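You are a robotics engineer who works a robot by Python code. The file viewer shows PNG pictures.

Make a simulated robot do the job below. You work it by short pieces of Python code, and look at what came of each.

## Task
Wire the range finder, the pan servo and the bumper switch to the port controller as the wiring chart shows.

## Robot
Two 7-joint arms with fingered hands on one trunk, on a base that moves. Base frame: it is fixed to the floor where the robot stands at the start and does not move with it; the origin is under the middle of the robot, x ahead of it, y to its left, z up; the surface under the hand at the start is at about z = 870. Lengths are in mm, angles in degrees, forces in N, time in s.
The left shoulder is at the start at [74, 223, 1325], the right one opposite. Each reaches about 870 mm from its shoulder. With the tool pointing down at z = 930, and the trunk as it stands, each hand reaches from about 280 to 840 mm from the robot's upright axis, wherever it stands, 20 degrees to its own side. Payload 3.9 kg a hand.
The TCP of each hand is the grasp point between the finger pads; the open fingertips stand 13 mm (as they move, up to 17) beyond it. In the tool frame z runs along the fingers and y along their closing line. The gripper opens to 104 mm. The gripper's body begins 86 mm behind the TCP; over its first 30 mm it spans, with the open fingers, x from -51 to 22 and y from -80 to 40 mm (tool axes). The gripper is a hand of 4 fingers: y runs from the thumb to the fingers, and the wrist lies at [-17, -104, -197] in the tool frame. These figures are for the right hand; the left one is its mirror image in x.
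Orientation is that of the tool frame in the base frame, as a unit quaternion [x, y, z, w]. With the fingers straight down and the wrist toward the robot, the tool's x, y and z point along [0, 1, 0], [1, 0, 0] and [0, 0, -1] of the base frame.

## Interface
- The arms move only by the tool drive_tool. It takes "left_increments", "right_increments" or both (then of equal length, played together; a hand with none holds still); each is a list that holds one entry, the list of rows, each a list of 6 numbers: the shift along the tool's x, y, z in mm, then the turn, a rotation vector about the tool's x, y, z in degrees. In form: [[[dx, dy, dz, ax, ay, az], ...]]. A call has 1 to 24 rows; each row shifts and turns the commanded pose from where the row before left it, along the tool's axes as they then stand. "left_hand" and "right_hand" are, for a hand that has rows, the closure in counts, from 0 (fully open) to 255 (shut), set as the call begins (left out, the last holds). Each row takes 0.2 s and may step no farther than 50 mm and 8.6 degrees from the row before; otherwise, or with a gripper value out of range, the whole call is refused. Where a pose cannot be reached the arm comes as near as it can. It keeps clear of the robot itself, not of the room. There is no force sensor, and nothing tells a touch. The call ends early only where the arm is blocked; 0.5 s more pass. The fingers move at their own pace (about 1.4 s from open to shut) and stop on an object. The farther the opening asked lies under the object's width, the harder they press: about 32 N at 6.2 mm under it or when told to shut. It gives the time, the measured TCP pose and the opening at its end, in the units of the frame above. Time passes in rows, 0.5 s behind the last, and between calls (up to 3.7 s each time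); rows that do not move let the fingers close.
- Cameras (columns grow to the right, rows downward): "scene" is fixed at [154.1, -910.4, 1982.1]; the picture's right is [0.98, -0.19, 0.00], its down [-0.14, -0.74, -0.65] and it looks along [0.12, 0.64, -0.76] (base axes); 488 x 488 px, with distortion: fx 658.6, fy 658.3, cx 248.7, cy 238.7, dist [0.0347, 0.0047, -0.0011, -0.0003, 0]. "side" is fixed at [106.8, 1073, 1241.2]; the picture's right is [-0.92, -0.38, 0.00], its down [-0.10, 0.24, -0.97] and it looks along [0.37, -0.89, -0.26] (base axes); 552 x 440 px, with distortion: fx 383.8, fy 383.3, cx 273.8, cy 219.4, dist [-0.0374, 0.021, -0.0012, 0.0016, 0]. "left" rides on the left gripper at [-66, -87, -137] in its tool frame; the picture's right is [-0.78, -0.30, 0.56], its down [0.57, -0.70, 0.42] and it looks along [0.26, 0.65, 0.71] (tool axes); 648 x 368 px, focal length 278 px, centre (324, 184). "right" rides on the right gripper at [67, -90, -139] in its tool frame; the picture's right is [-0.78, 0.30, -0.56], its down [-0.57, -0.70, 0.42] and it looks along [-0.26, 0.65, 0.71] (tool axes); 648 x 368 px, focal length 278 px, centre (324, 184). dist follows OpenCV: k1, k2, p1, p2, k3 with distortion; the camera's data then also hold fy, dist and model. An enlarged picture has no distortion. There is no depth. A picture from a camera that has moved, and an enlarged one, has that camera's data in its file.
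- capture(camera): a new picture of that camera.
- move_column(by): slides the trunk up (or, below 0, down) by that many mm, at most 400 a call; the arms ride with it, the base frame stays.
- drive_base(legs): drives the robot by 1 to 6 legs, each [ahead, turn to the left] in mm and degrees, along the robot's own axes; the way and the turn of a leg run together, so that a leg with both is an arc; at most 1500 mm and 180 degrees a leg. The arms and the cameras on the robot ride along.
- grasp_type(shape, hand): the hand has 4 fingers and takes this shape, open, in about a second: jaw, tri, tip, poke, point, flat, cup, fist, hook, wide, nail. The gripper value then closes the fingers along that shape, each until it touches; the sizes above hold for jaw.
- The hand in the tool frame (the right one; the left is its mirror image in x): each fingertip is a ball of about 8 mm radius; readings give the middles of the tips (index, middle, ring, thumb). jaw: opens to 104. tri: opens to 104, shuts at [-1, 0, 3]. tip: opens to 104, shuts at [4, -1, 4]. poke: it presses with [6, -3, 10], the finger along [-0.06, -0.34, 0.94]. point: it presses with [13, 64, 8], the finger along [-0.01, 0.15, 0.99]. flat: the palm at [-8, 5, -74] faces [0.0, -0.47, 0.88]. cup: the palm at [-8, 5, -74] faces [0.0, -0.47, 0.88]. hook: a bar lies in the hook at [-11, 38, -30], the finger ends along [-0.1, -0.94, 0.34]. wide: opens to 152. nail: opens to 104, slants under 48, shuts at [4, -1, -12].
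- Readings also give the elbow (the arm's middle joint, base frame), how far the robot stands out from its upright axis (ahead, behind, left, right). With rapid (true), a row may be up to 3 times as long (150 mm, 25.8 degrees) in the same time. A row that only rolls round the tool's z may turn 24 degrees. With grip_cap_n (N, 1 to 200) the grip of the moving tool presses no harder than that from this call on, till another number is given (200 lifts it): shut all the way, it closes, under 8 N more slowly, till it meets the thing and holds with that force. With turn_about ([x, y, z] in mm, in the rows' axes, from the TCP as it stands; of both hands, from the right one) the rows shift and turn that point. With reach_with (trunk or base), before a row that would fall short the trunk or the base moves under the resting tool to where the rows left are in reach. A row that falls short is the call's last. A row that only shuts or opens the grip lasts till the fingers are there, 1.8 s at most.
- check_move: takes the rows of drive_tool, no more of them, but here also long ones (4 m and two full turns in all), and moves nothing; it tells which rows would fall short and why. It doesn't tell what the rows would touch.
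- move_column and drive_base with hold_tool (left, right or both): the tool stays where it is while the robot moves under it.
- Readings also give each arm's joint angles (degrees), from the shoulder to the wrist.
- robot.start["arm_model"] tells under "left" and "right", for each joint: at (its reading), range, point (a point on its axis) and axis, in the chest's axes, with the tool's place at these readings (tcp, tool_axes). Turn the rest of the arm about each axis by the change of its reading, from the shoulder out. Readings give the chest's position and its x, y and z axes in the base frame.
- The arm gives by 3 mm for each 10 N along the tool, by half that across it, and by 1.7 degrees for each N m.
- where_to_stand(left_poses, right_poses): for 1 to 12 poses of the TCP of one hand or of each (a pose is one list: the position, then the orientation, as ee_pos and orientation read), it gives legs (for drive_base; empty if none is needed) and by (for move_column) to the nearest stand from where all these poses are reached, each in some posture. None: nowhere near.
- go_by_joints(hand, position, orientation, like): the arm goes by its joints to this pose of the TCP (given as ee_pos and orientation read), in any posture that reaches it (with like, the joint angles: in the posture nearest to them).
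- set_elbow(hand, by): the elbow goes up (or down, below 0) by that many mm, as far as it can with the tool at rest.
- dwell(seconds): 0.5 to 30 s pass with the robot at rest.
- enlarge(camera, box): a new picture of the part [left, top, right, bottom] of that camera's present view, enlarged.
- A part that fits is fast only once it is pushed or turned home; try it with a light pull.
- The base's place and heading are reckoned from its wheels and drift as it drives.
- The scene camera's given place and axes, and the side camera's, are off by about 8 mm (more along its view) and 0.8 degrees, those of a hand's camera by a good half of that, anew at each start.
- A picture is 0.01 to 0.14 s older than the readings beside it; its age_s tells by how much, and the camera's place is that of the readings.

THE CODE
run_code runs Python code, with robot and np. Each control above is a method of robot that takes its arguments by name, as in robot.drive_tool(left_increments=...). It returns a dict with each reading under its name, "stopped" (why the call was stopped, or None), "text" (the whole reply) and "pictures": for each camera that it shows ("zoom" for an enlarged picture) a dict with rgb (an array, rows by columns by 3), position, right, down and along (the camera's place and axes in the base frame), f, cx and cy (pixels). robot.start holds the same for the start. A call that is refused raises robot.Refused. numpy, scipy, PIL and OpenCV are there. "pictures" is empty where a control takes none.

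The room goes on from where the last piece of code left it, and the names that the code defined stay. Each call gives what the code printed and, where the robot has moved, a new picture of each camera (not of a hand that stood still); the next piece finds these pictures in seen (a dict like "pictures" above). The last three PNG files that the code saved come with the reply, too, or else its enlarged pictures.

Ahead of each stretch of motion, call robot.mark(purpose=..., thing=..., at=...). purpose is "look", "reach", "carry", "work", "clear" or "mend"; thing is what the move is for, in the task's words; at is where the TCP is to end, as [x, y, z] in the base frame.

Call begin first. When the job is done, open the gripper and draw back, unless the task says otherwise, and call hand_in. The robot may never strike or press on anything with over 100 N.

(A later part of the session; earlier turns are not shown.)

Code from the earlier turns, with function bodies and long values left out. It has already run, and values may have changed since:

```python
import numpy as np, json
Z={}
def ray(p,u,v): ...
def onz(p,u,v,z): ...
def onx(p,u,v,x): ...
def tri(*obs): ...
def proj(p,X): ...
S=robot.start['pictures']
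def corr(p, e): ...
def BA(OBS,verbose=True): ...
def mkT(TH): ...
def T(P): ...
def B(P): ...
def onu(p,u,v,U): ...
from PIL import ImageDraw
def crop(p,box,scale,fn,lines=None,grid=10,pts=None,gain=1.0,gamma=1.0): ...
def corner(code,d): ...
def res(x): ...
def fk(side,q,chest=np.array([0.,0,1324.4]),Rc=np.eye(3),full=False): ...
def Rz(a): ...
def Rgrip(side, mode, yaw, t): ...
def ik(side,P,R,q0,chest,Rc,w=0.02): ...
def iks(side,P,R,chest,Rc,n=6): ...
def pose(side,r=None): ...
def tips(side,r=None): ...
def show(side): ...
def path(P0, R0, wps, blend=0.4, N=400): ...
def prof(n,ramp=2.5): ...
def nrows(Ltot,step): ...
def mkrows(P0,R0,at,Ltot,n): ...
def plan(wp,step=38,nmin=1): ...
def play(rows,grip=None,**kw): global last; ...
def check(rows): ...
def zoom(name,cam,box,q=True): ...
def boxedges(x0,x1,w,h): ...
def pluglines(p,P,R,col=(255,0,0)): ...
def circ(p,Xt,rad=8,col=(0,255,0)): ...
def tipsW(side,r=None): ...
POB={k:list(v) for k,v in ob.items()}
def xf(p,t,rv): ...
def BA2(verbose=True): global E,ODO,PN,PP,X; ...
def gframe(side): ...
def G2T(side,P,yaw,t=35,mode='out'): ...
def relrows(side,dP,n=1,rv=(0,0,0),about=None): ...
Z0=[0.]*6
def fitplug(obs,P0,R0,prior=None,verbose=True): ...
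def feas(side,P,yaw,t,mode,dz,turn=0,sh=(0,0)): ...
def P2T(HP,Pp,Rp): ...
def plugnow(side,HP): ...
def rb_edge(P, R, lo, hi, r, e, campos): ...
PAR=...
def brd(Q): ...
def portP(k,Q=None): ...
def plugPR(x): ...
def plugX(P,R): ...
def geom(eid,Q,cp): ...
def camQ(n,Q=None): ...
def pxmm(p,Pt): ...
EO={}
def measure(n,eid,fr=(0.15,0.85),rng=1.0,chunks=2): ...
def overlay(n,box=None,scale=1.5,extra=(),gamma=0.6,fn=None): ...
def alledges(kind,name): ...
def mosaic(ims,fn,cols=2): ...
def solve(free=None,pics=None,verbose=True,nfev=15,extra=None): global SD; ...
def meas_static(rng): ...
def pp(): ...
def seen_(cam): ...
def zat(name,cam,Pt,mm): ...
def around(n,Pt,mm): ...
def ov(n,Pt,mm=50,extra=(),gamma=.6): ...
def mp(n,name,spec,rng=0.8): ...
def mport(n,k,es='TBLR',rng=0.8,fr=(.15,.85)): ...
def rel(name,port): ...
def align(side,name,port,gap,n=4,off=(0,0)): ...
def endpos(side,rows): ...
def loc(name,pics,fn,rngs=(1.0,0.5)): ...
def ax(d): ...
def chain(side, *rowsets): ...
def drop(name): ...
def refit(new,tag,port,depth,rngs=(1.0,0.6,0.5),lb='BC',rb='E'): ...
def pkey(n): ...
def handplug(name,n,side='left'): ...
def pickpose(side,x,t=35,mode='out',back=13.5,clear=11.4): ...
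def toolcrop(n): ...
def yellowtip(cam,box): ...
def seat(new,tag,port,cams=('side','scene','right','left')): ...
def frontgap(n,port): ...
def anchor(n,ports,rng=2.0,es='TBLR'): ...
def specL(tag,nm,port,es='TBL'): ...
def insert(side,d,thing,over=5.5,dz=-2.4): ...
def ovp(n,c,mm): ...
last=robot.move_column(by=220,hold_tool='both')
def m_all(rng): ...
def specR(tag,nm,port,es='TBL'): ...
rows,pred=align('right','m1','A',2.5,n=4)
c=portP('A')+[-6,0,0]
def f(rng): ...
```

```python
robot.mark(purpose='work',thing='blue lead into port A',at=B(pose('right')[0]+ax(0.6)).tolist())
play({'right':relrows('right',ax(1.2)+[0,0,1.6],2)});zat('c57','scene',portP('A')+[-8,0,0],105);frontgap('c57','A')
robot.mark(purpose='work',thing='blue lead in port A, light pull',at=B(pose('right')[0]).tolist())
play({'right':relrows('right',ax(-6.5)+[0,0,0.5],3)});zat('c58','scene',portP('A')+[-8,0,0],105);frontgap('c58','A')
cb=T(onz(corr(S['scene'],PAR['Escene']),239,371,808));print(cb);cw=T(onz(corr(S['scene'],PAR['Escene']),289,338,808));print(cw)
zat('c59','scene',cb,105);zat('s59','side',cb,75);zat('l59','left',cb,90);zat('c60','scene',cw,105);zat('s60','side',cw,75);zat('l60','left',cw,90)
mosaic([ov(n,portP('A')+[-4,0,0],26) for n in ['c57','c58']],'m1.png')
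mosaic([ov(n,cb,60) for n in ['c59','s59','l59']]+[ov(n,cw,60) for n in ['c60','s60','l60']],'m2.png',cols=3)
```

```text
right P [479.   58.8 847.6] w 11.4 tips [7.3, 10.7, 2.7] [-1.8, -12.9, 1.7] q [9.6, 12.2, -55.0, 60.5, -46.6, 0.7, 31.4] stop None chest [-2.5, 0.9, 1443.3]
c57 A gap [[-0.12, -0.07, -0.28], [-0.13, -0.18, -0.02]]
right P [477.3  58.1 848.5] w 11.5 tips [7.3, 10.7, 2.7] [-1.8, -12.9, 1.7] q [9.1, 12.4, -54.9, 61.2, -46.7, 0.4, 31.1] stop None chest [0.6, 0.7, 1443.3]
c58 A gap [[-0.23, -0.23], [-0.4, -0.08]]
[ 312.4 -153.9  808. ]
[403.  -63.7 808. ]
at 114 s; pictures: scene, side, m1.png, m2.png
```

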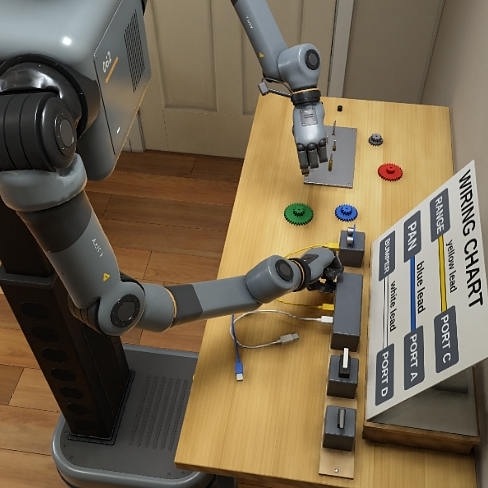

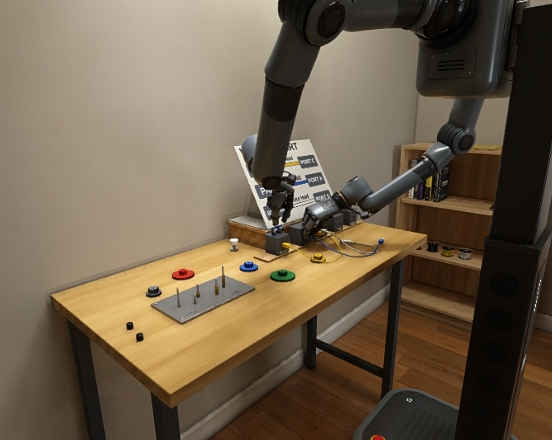

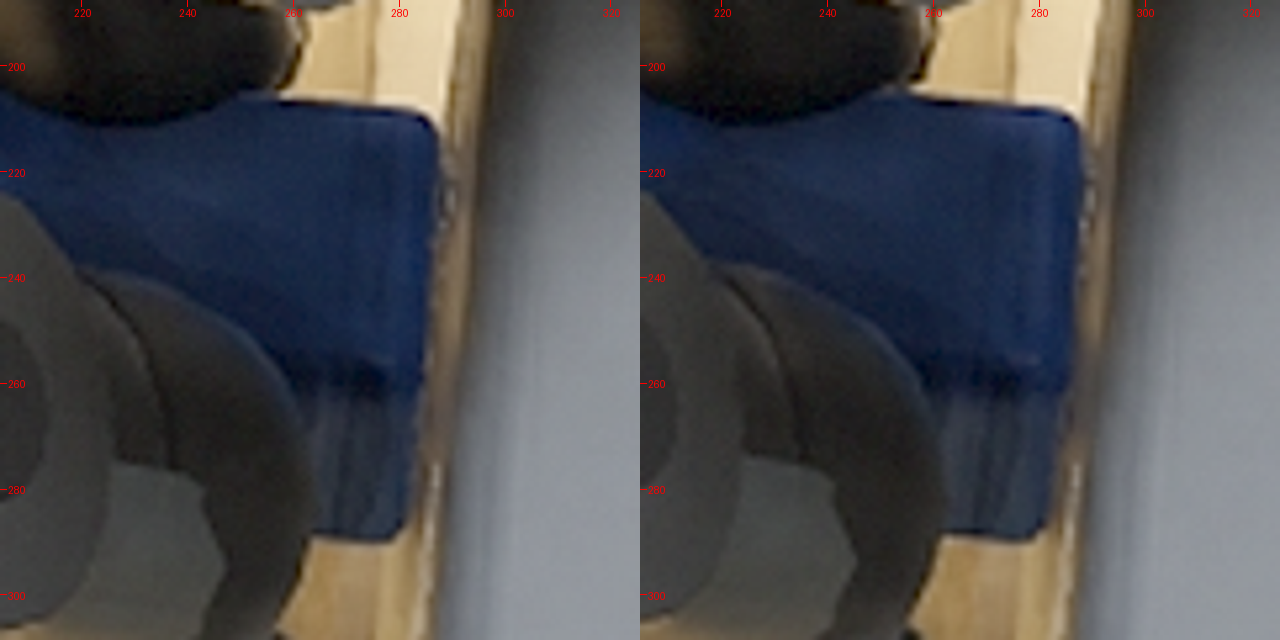

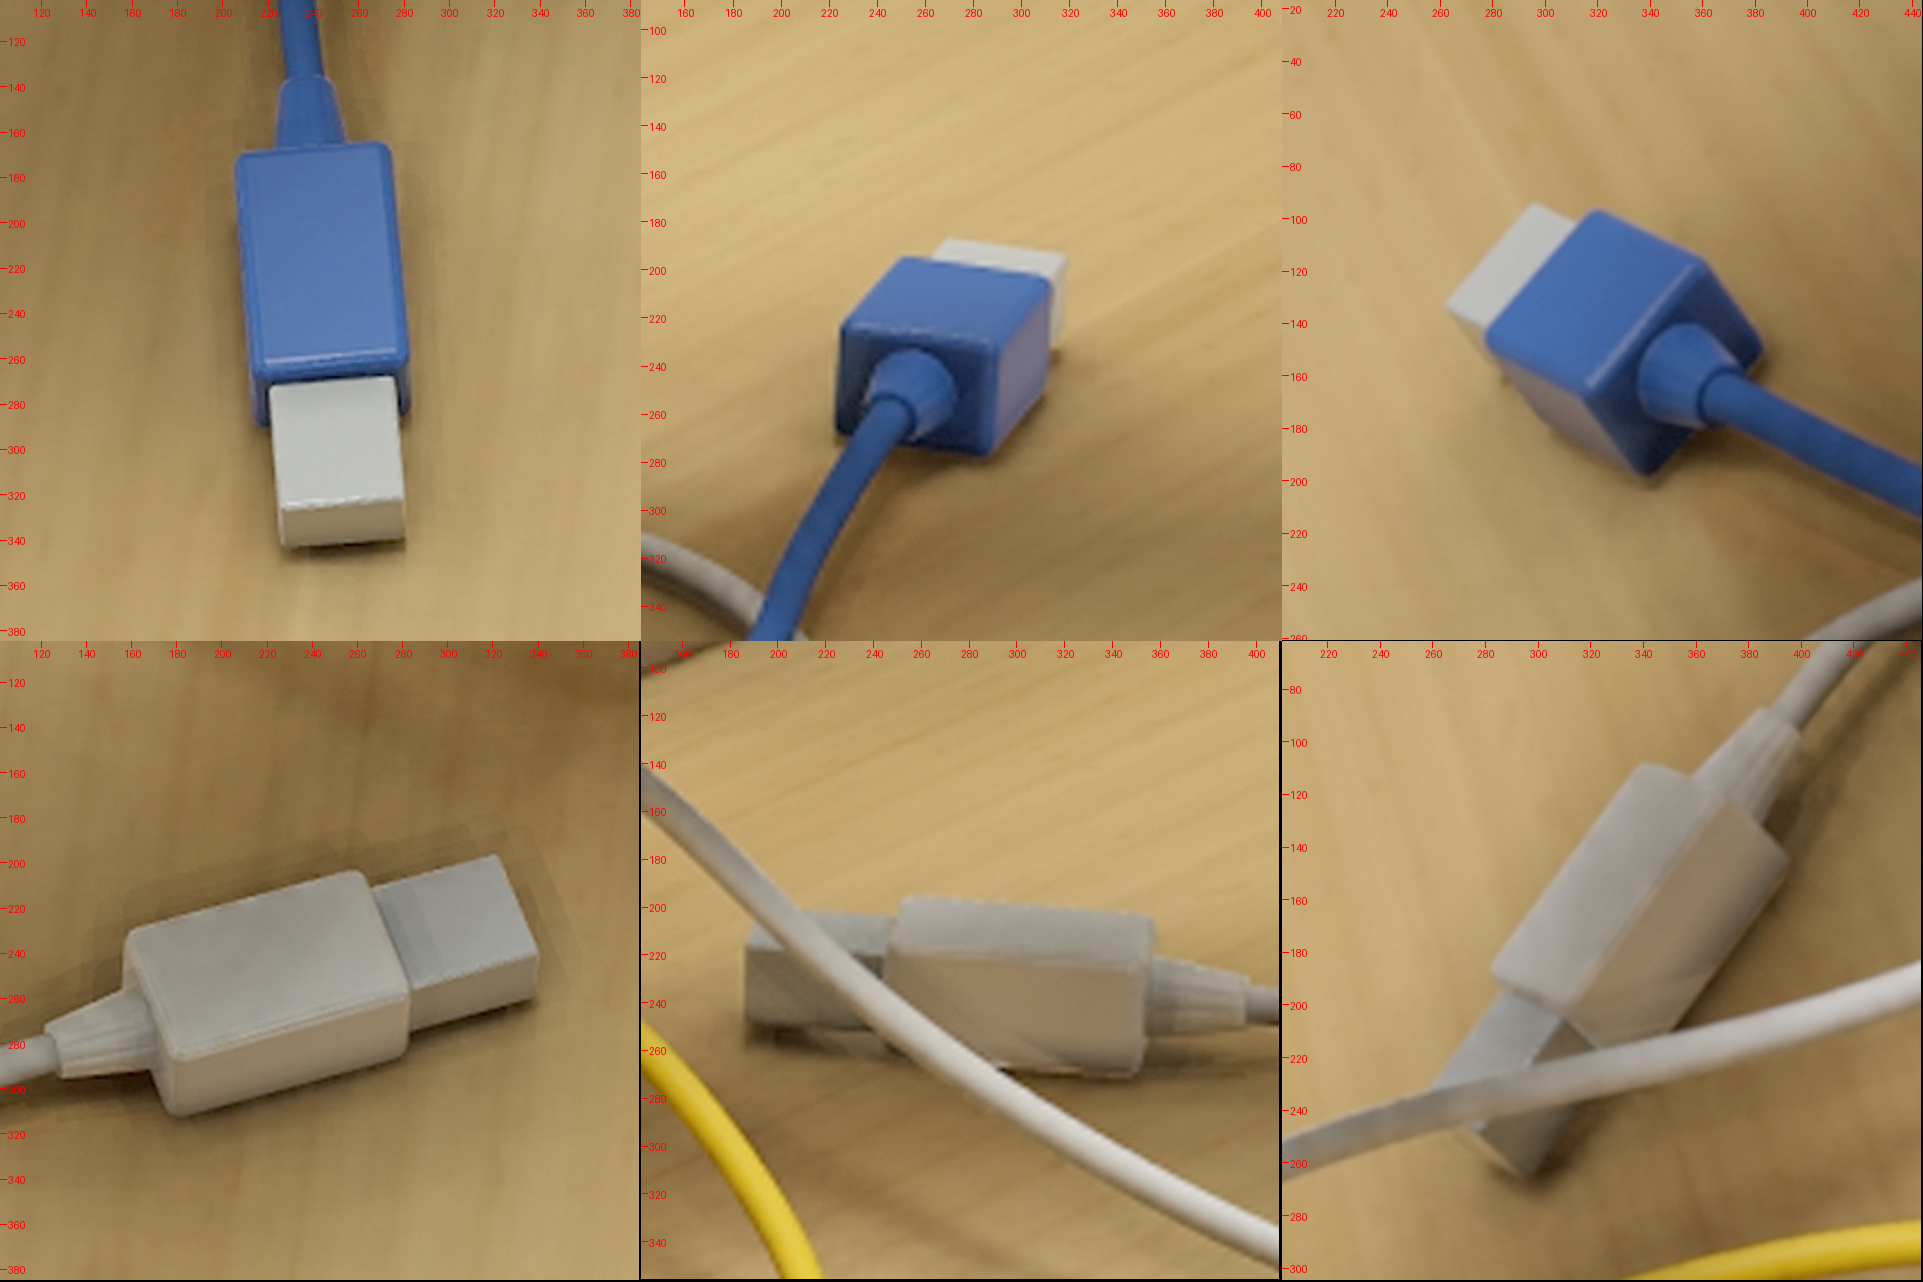

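```python
POB['b3']=[('c59','nFRT',225,325),('c59','nFLT',280,321),('c59','nFRB',227,344),('c59','bRRT',204,169),('c59','bRLT',274,164),('s59','nFLT',269,186),('s59','nFRT',320,194),('s59','bRLB',222,273),('s59','bRRB',290,279),('s59','bFLT',251,193),('l59','nFLT',262,133),('l59','nFRT',296,94),('l59','bRLB',339,199)]
PAR['Pb3']=np.array([315,-166,806,-78,0,0.]);ps={'c59','s59','l59'};PAR[('N',pkey('l59'))]=PAR[('N',pkey('l55'))].copy()
solve(['Pb3',('N',pkey('l59'))],pics=ps);del POB['b3']
def m_all(rng):
    mp('c59','b3','nFB nFT nLT nRT bLT bRT bKT:.02,.2',rng);mp('s59','b3','nFT bLT bRB bKL bFT',rng);mp('l59','b3','nFT bLB bRT bFT',rng)
loc('b3',ps,m_all,(0.7,0.5));print(PAR['Pb3'])
y=PAR['Pb3'].copy();y[2]=805.9
P,R=pose('right');pin=y[:3]+Rz(y[3])@[-15.5,0,5]
hov=G2T('right',pin+[0,0,10],y[3],33)
wp=[(P+[-22,0,36],R),G2T('right',(390,-40,905),-25,30),G2T('right',pin+[0,5,60],y[3]+3,33),hov]
check(plan({'right':wp},step=36))
```

```text
med res 0.47 n 26 outliers []
med res 0.66 n 31 outliers []
sd [0.06, 0.06, 0.05, 0.21, 0.27, 0.72]
[ 314.5 -160.7  805.7  -76.6    0.7    0. ]
17 rows: every row is in reach
right fingertips at the last pose, as now bent (base frame): [[257.0, -240.0, 820.0], [240.0, -217.0, 878.0], [232.0, -227.0, 893.0], [232.0, -239.0, 821.0]]
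at 114 s; pictures: scene, side
```

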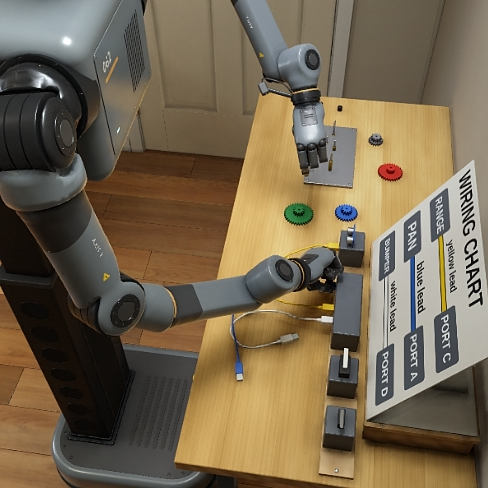

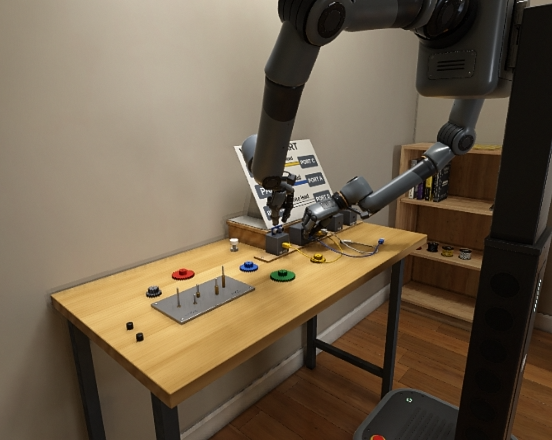

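```python
import inspect
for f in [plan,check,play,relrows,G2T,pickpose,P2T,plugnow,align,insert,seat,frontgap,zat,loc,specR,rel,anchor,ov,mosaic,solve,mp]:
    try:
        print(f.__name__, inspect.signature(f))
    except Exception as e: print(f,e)
print(pose('right')); print(y,pin,hov); print(wp)
print({k:np.round(v,2) for k,v in PAR.items() if k.startswith('P') or k in('pd',)})
```

```text
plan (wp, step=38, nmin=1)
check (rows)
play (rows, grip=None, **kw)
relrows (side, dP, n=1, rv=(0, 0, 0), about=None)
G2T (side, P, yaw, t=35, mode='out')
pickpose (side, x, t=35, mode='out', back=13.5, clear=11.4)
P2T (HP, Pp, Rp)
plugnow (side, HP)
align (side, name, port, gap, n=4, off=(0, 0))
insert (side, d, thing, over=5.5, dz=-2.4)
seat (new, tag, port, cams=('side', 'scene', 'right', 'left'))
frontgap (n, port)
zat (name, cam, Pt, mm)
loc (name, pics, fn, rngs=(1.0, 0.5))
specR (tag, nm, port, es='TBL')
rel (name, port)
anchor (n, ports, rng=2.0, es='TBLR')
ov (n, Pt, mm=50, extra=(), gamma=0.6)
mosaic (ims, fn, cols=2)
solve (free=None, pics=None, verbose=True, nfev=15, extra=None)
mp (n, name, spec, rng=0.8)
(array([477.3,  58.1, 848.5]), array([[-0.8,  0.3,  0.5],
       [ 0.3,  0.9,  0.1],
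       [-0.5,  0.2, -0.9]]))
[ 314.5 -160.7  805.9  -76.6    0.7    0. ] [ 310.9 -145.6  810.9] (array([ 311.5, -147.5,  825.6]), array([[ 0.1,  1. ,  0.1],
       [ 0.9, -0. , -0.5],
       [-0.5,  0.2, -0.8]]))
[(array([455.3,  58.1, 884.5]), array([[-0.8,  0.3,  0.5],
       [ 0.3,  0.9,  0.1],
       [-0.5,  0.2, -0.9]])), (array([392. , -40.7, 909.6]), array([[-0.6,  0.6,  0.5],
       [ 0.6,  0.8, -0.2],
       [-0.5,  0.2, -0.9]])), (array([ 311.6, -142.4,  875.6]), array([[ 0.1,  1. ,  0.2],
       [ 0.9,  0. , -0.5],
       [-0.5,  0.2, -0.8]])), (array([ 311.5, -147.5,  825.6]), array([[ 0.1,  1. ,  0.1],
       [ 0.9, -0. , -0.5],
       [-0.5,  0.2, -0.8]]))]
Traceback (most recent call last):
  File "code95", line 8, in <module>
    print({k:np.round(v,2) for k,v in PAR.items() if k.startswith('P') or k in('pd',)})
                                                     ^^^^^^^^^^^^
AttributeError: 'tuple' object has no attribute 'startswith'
at 114 s; pictures: none, as the robot has not moved
```

```python
from PIL import Image
z=zat('c61','scene',np.array([380,-110,810.]),420)
Image.fromarray(Z['c61']['rgb']).save('a.png')
z=zat('s61','side',np.array([400,-100,830.]),330)
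Image.fromarray(Z['s61']['rgb']).save('b.png')
print(Z['c61']['rgb'].shape)
```

```text
(488, 488, 3)
at 114 s; pictures: a.png, b.png
```

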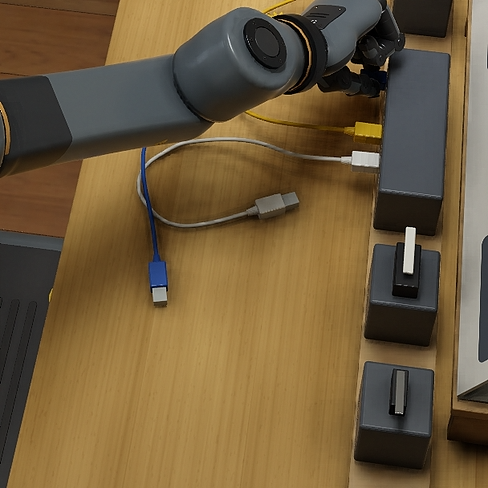

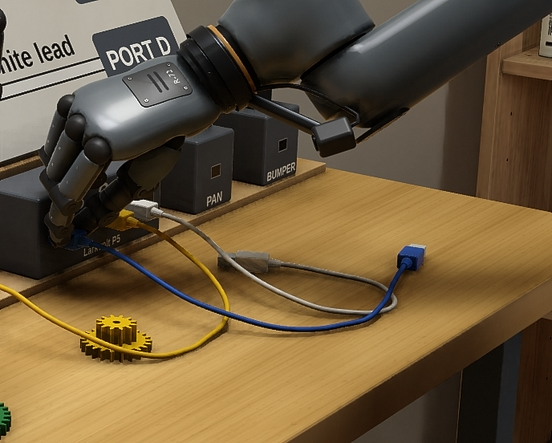

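```python
P,R=pose('right')
robot.mark(purpose='clear',thing='blue plug in port A',at=B(P+[-22,0,36]).tolist())
play({'right':[Z0]*2},grip={'right':192})
P,R=pose('right')
wp=[(P+[-22,0,36],R),G2T('right',(390,-40,905),-25,30),G2T('right',pin+[0,5,60],y[3]+3,33),hov]
rows=plan({'right':wp});print(len(rows['right']));check(rows)
```

```text
right P [476.8  58.1 848.2] w 23.3 tips [9.3, 20.0, 5.2] [0.5, -21.9, 3.2] q [9.0, 12.4, -54.8, 61.2, -46.8, 0.5, 31.0] stop None chest [0.8, 0.7, 1443.3]
16
16 rows: every row is in reach
right fingertips at the last pose, as now bent (base frame): [[267.0, -244.0, 819.0], [239.0, -223.0, 868.0], [229.0, -233.0, 884.0], [225.0, -235.0, 818.0]]
at 116 s; pictures: scene, right, side
```

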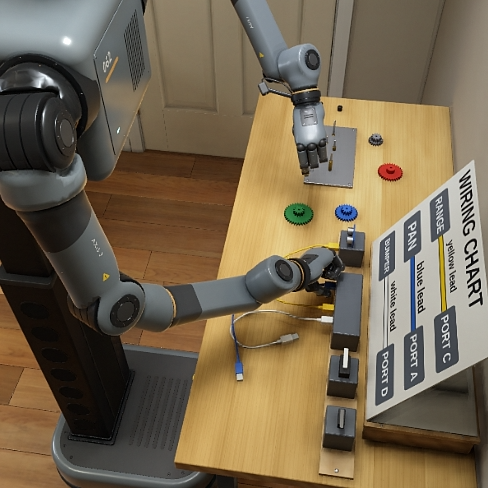

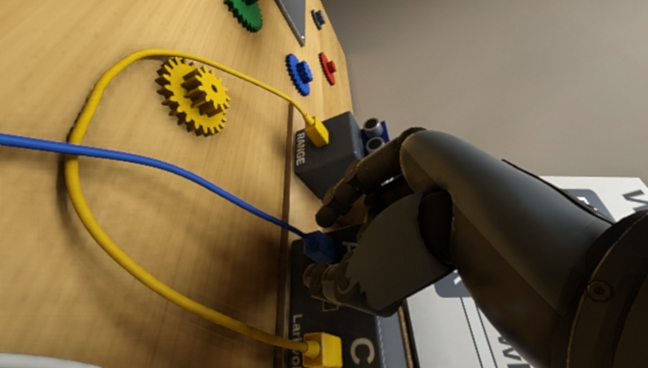

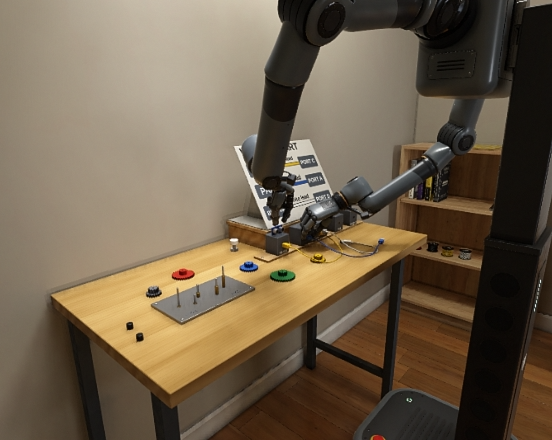

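```python
robot.mark(purpose='reach',thing='loose plug of the blue lead',at=B(hov[0]).tolist())
play(rows);print('out of reach' in last['text'])
print(tipsW('right'))
c=np.array(y[:3])+Rz(y[3])@[-8,0,0]
zat('c62','scene',c,110);zat('s62','side',c,75);zat('r62','right',c,70)
PAR['Pb4']=np.array(PAR['Pb3']).copy()
mosaic([ov(n,c,70,extra=alledges('nose','b4')+alledges('body','b4')) for n in ('c62','s62','r62')],'m1.png')
```

```text
right P [ 311.3 -147.2  825. ] w 23.7 tips [9.3, 20.0, 5.2] [0.5, -21.9, 3.2] q [-19.2, 14.3, -52.5, 74.7, -72.4, -65.3, 82.3] stop None chest [0.5, 0.7, 1443.7]
False
[[ 332.8 -142.3  819.6]
 [ 298.5 -132.6  868.6]
 [ 293.3 -143.9  884.5]
 [ 290.4 -148.1  818. ]]
at 119 s; pictures: scene, right, side, m1.png
```

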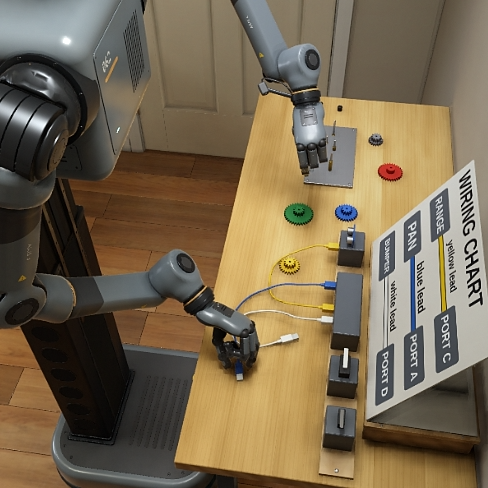

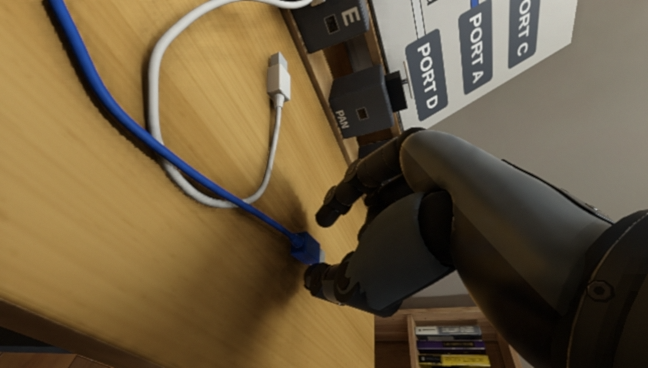

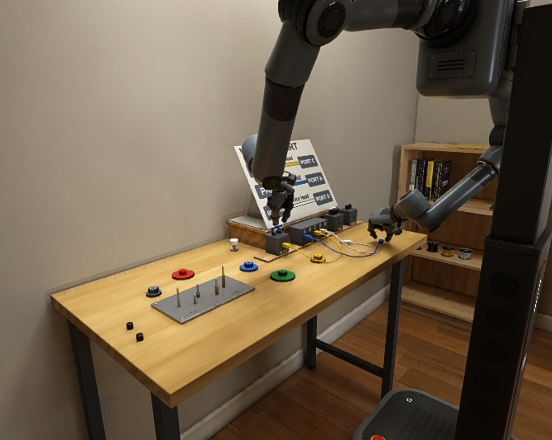

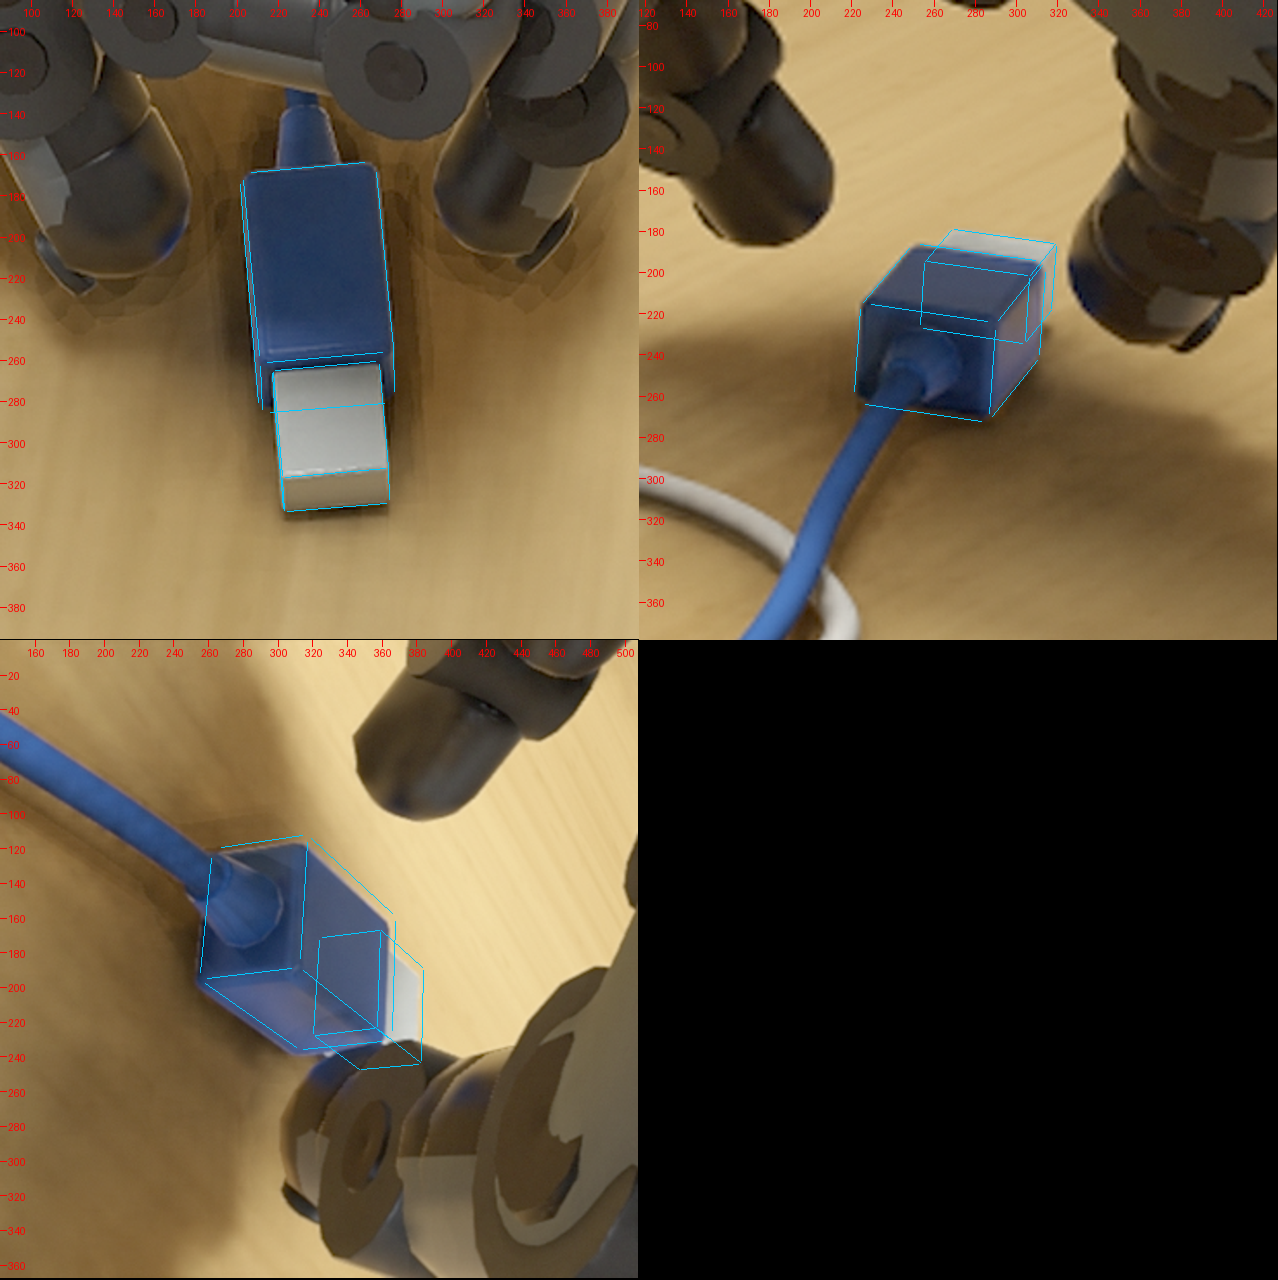

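```python
tw=tipsW('right');P,R=pose('right')
robot.mark(purpose='reach',thing='loose plug of the blue lead',at=B(P+[0,0,811.3-tw[3,2]]).tolist())
play({'right':relrows('right',np.array([0,0,811.3-tw[3,2]]),2)});print(tipsW('right')[[0,3]])
play({'right':[Z0]*3},grip={'right':255},grip_cap_n=20);print(tipsW('right')[[0,3]])
zat('c63','scene',c,110);zat('s63','side',c,75);zat('r63','right',c,70)
mosaic([ov(n,c,70,extra=alledges('nose','b4')+alledges('body','b4')) for n in ('c63','s63','r63')],'m1.png')
```

```text
right P [ 310.2 -146.   818.3] w 23.7 tips [9.3, 20.0, 5.2] [0.5, -21.9, 3.2] q [-18.6, 13.7, -52.7, 72.8, -72.6, -65.2, 83.5] stop None chest [0.8, 0.7, 1443.7]
[[ 331.7 -141.2  812.8]
 [ 289.2 -146.8  811.3]]
right P [ 310.4 -147.4  819.7] w 6.1 tips [6.9, 1.9, 1.3] [-4.5, -8.5, 0.2] q [-18.6, 13.8, -52.6, 73.1, -72.6, -65.2, 83.4] stop None chest [0.7, 1.0, 1443.7]
[[ 313.2 -142.3  815.4]
 [ 301.5 -151.2  820.3]]
at 122 s; pictures: scene, right, side, m1.png
```

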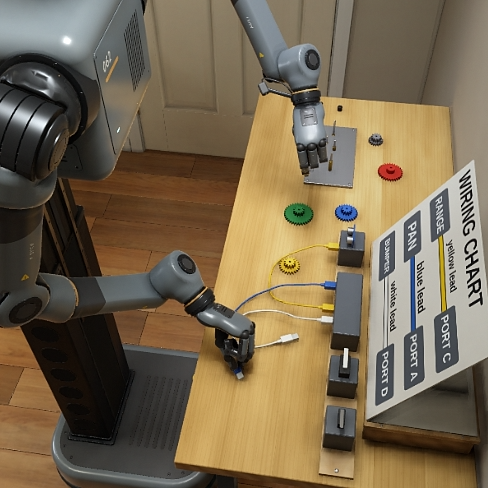

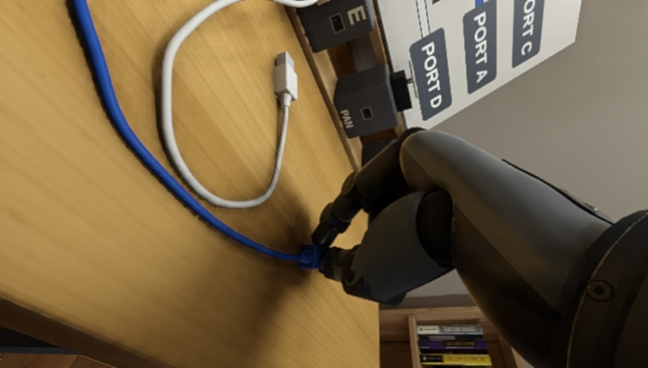

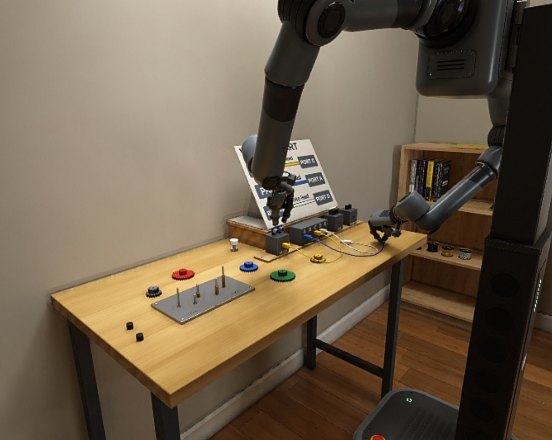

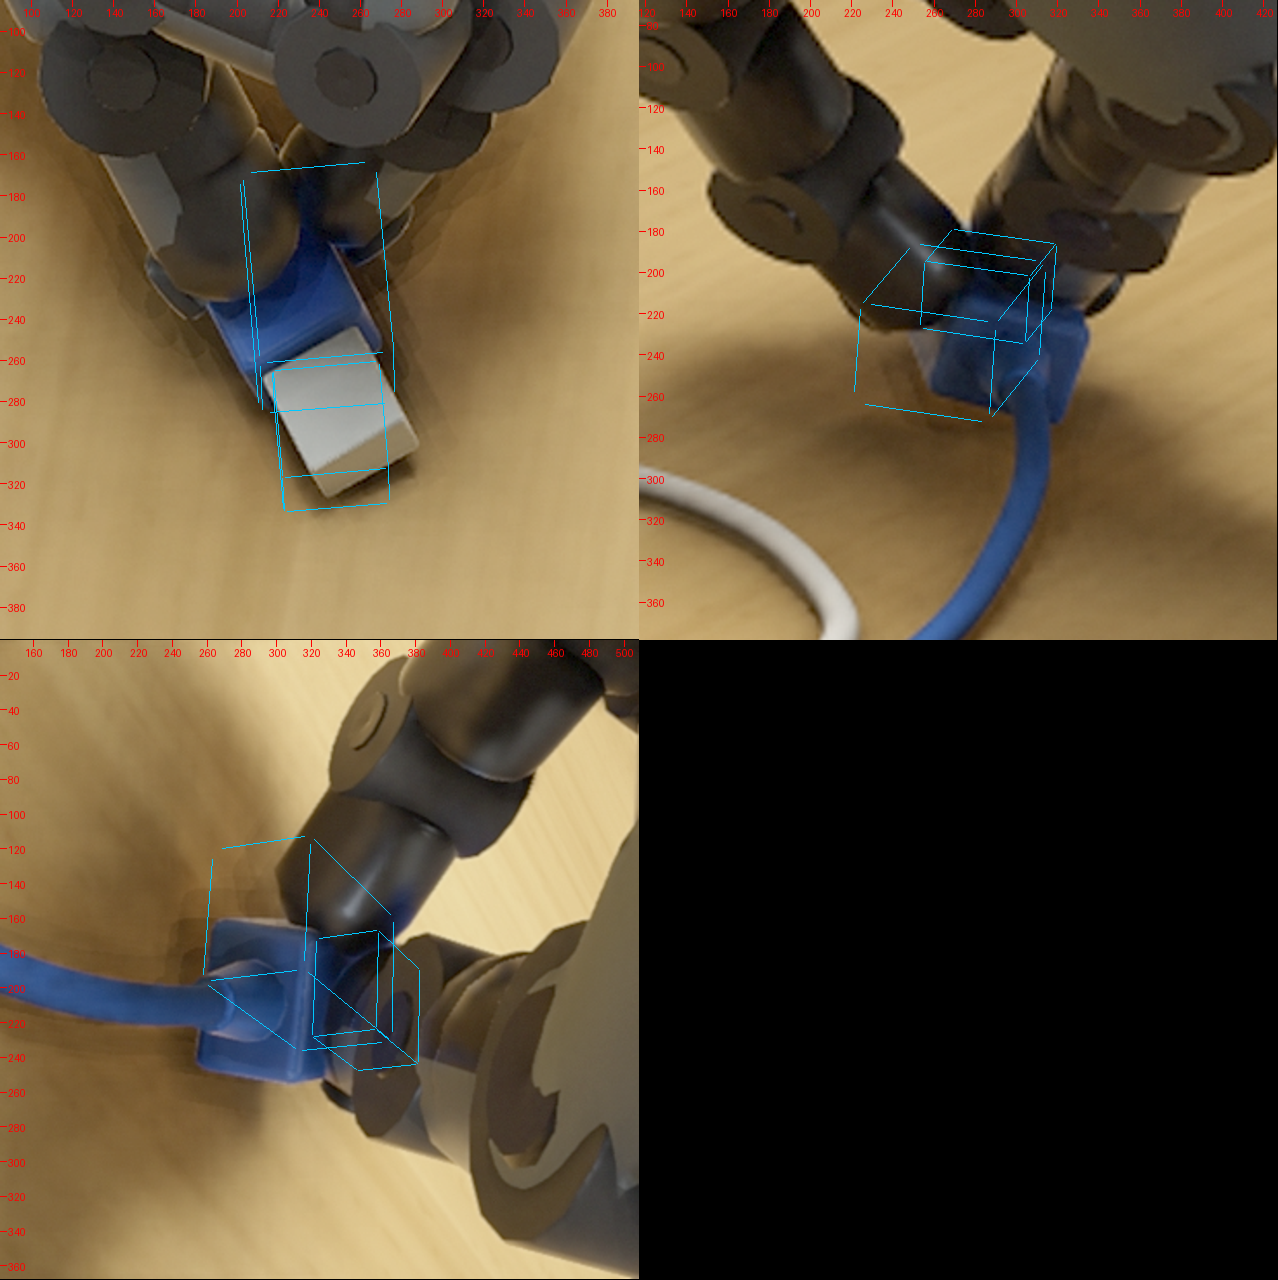

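```python
print([k for k in Z])
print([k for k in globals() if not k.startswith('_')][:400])
print(Z['s62'].keys())
```

```text
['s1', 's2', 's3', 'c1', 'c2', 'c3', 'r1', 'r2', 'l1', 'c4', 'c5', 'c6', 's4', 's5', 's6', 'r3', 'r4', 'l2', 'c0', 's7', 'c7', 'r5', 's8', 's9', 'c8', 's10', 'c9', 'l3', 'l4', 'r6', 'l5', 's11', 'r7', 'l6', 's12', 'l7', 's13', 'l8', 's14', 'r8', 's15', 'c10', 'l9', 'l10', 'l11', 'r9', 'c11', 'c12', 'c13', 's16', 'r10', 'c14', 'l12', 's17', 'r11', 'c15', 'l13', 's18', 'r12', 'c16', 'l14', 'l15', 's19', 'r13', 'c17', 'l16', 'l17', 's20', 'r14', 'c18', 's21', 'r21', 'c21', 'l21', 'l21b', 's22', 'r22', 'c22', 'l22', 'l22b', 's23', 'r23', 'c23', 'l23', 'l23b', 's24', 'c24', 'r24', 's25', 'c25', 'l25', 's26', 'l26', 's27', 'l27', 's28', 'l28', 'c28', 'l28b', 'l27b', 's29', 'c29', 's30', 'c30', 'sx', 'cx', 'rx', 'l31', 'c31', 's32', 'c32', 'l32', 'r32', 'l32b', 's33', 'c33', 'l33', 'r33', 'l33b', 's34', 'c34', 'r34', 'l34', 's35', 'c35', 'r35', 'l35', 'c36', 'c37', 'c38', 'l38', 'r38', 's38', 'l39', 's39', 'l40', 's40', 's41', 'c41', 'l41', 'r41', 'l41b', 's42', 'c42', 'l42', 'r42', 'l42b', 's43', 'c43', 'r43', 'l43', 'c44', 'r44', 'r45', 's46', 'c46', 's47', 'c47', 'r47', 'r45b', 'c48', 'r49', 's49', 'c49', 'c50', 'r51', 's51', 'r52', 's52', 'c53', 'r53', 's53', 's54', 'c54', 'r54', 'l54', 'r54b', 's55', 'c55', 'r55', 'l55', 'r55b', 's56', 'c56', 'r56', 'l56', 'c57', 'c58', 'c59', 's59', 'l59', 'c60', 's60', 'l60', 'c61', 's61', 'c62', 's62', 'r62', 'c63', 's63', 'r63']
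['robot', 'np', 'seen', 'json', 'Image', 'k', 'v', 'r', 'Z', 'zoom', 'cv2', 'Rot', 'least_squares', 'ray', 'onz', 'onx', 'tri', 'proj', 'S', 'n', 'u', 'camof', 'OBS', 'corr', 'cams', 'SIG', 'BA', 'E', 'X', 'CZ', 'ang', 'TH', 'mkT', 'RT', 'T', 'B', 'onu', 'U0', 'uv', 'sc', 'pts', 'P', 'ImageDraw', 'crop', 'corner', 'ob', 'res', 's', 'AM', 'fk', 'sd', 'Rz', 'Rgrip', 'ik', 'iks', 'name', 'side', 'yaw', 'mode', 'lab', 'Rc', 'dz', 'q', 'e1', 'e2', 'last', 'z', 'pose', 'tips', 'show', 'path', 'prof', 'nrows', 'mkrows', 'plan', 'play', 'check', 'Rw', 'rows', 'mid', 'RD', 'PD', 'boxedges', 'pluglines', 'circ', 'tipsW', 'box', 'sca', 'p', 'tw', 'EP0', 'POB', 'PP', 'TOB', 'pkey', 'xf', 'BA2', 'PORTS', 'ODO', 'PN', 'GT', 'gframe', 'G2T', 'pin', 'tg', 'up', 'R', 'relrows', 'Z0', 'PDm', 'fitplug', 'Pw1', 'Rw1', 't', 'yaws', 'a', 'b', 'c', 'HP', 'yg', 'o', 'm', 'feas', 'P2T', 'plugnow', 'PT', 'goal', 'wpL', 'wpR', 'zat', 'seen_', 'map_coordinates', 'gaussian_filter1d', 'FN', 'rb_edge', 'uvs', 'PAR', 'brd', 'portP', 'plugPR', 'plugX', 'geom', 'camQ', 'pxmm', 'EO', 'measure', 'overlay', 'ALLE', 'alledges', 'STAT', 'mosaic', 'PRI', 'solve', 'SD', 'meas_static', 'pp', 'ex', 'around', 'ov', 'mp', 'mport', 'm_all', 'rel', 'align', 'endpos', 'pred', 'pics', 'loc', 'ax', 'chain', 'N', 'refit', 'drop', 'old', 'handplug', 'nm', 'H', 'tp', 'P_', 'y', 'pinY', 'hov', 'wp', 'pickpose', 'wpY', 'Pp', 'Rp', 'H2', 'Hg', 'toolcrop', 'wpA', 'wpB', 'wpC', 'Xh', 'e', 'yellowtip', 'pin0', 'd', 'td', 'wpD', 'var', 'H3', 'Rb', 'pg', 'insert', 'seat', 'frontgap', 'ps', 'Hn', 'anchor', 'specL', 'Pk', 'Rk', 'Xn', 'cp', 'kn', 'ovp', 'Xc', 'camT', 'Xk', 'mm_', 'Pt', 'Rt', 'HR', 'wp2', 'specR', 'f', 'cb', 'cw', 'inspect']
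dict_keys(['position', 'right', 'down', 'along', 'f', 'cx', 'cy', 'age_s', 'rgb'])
at 122 s; pictures: none, as the robot has not moved
```

```python
def lab_(n):
    im=Image.fromarray((255*(Z[n]['rgb']/255.)**0.6).astype(np.uint8));ImageDraw.Draw(im).text((5,5),n,fill=(255,0,0));return im
mosaic([lab_(n) for n in ('r45','r45b','r51','r52','r62','r63')],'m1.png')
mosaic([lab_(n) for n in ('s46','s49','s51','s52','s62','s63')],'m2.png')
for n in ('r45','r45b','r51','r52','r62','r63'): print(n,T(Z[n]['position']).round(1))
print(PAR['Eright'],PAR['Eside'],PAR['Escene'])
print({k:np.round(v,2).tolist() for k,v in PAR.items() if not isinstance(k,str)})
```

```text
r45 [ 275.2 -354.6 1064.7]
r45b [ 275.2 -354.6 1064.7]
r51 [ 457.4 -213.5  889.5]
r52 [ 458.8 -213.9  886.9]
r62 [208.2 -15.  889.9]
r63 [209.  -14.2 884.2]
[-3.6 -5.4 -8.3  0.   0.   0.3] [-5.8 -2.3  4.3 -0.6  0.5  0.6] [-6.9  2.5 10.6  0.3 -0.4  0.5]
{('N', ('right', 3641, -1529, 12644)): [0.16, 0.02, 0.21, 0.02, -0.04, -0.01], ('N', ('left', 3617, 1672, 12817)): [-0.19, -0.05, 0.06, 0.02, 0.0, -0.02], ('N', ('left', 3950, 369, 11831)): [0.0, 0.47, 0.44, 0.04, -0.03, 0.02], ('N', ('right', 2922, -2667, 11645)): [0.31, 0.16, 0.29, 0.03, -0.05, -0.01], ('N', ('left', 2479, 291, 9135)): [-0.59, -0.13, -0.37, 0.01, 0.03, -0.02], ('N', ('right', 2920, -2667, 11642)): [0.19, 0.27, 0.03, 0.03, -0.02, 0.0], ('N', ('left', 2917, -724, 9008)): [-0.5, -0.42, 0.65, 0.0, 0.01, -0.04], ('N', ('right', 1430, -4250, 10643)): [-0.03, -0.36, 0.07, -0.06, -0.03, 0.03], ('N', ('right', 1430, -4249, 10644)): [0.21, -0.02, -0.11, -0.02, -0.02, -0.02], ('N', ('left', 3072, -685, 9098)): [0.89, 0.37, -0.09, 0.02, -0.01, 0.05], ('N', ('right', 1427, -4246, 10646)): [0.21, -0.06, -0.13, -0.03, -0.01, -0.01], ('N', ('left', 3141, -723,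 9111)): [0.16, 0.4, -0.67, -0.01, 0.08, 0.05], ('N', ('right', 1406, -4235, 10654)): [-0.17, -0.17, 0.4, 0.0, -0.03, 0.01], ('N', ('left', 3118, -763, 9012)): [0.17, -0.0, -0.32, -0.01, 0.01, 0.02], ('N', ('right', 1414, -4243, 10663)): [0.05, -0.03, 0.03, 0.0, -0.0, -0.01], ('N', ('left', 3156, -782, 8997)): [-0.44, 0.31, -0.06, -0.02, 0.02, 0.01], ('N', ('right', 1404, -4246, 10670)): [-0.13, -0.03, -0.4, -0.01, 0.05, -0.01], ('N', ('left', 3148, -784, 8993)): [0.67, 0.06, 0.03, 0.01, -0.04, 0.01], ('N', ('right', 1420, -4253, 10661)): [-0.19, 0.14, -0.32, 0.01, 0.05, 0.0], ('N', ('left', 3156, -773, 8991)): [-0.52, -0.82, 0.27, 0.01, -0.04, -0.08], ('N', ('left', 7164, 3023, 8766)): [-0.16, -0.1, -0.07, 0.01, -0.01, 0.01], ('N', ('left', 7261, 3072, 9811)): [-0.09, -0.14, 0.02, 0.0, -0.0, -0.0], ('O', 's28'): [6.91, 0.22], ('O', 'c28'): [0.37, -2.2], ('N', ('left', 3534, 611, 11123)): [-0.02, 0.19, 0.09, 0.01, 0.0, -0.0], ('N', ('right', 1429, -4248, 10653)): [-0.31, -0.02, -0.28, -0.04, 0.05, 0.02], ('N', ('left', 3693, 1261, 9122)): [-0.02, -0.97, 0.74, 0.04, -0.02, -0.02], ('N', ('right', 1430, -4246, 10654)): [-0.19, 0.01, -0.28, -0.04, 0.05, 0.02], ('N', ('left', 3727, 1232, 9094)): [-0.03, -1.02, 0.27, 0.02, -0.01, 0.01], ('N', ('right', 1430, -4246, 10657)): [-0.09, 0.03, -0.41, -0.03, 0.04, 0.01], ('N', ('left', 3858, 1168, 9088)): [0.58, 0.01, -0.37, 0.04, 0.01, 0.03], ('N', ('right', 1442, -4269, 10654)): [-0.7, 0.6, 0.02, 0.06, 0.06, 0.12], ('N', ('right', 1434, -4256, 10662)): [-0.25, 0.35, -0.33, -0.03, 0.08, 0.05], ('N', ('left', 3053, -353, 9093)): [0.55, -0.37, 0.42, -0.01, 0.04, 0.02], ('N', ('right', 1434, -4255, 10663)): [-0.35, 0.35, -0.41, -0.03, 0.08, 0.06], ('N', ('left', 3110, -431, 9062)): [-0.1, 0.64, -0.12, 0.07, 0.01, 0.02], ('N', ('right',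 1425, -4256, 10647)): [0.34, 0.36, 0.15, 0.03, -0.02, -0.01], ('N', ('right', 3620, -3484, 9151)): [-0.03, -0.73, 0.4, -0.04, -0.01, 0.03], ('N', ('left', 4030, 2484, 10817)): [0.8, 0.43, -0.1, 0.06, -0.09, 0.06], ('N', ('right', 2795, -1084, 9194)): [0.21, -0.08, 0.17, 0.11, 0.03, -0.02], ('N', ('left', 4030, 2482, 10817)): [0.71, 0.16, -0.07, 0.02, -0.06, 0.08], ('N', ('right', 2886, -1161, 9167)): [0.31, 0.03, 0.62, 0.02, -0.05, 0.01], ('N', ('left', 4053, 2479, 10818)): [-0.1, 0.3, -0.36, 0.1, -0.02, -0.03]}
at 122 s; pictures: m1.png, m2.png
```

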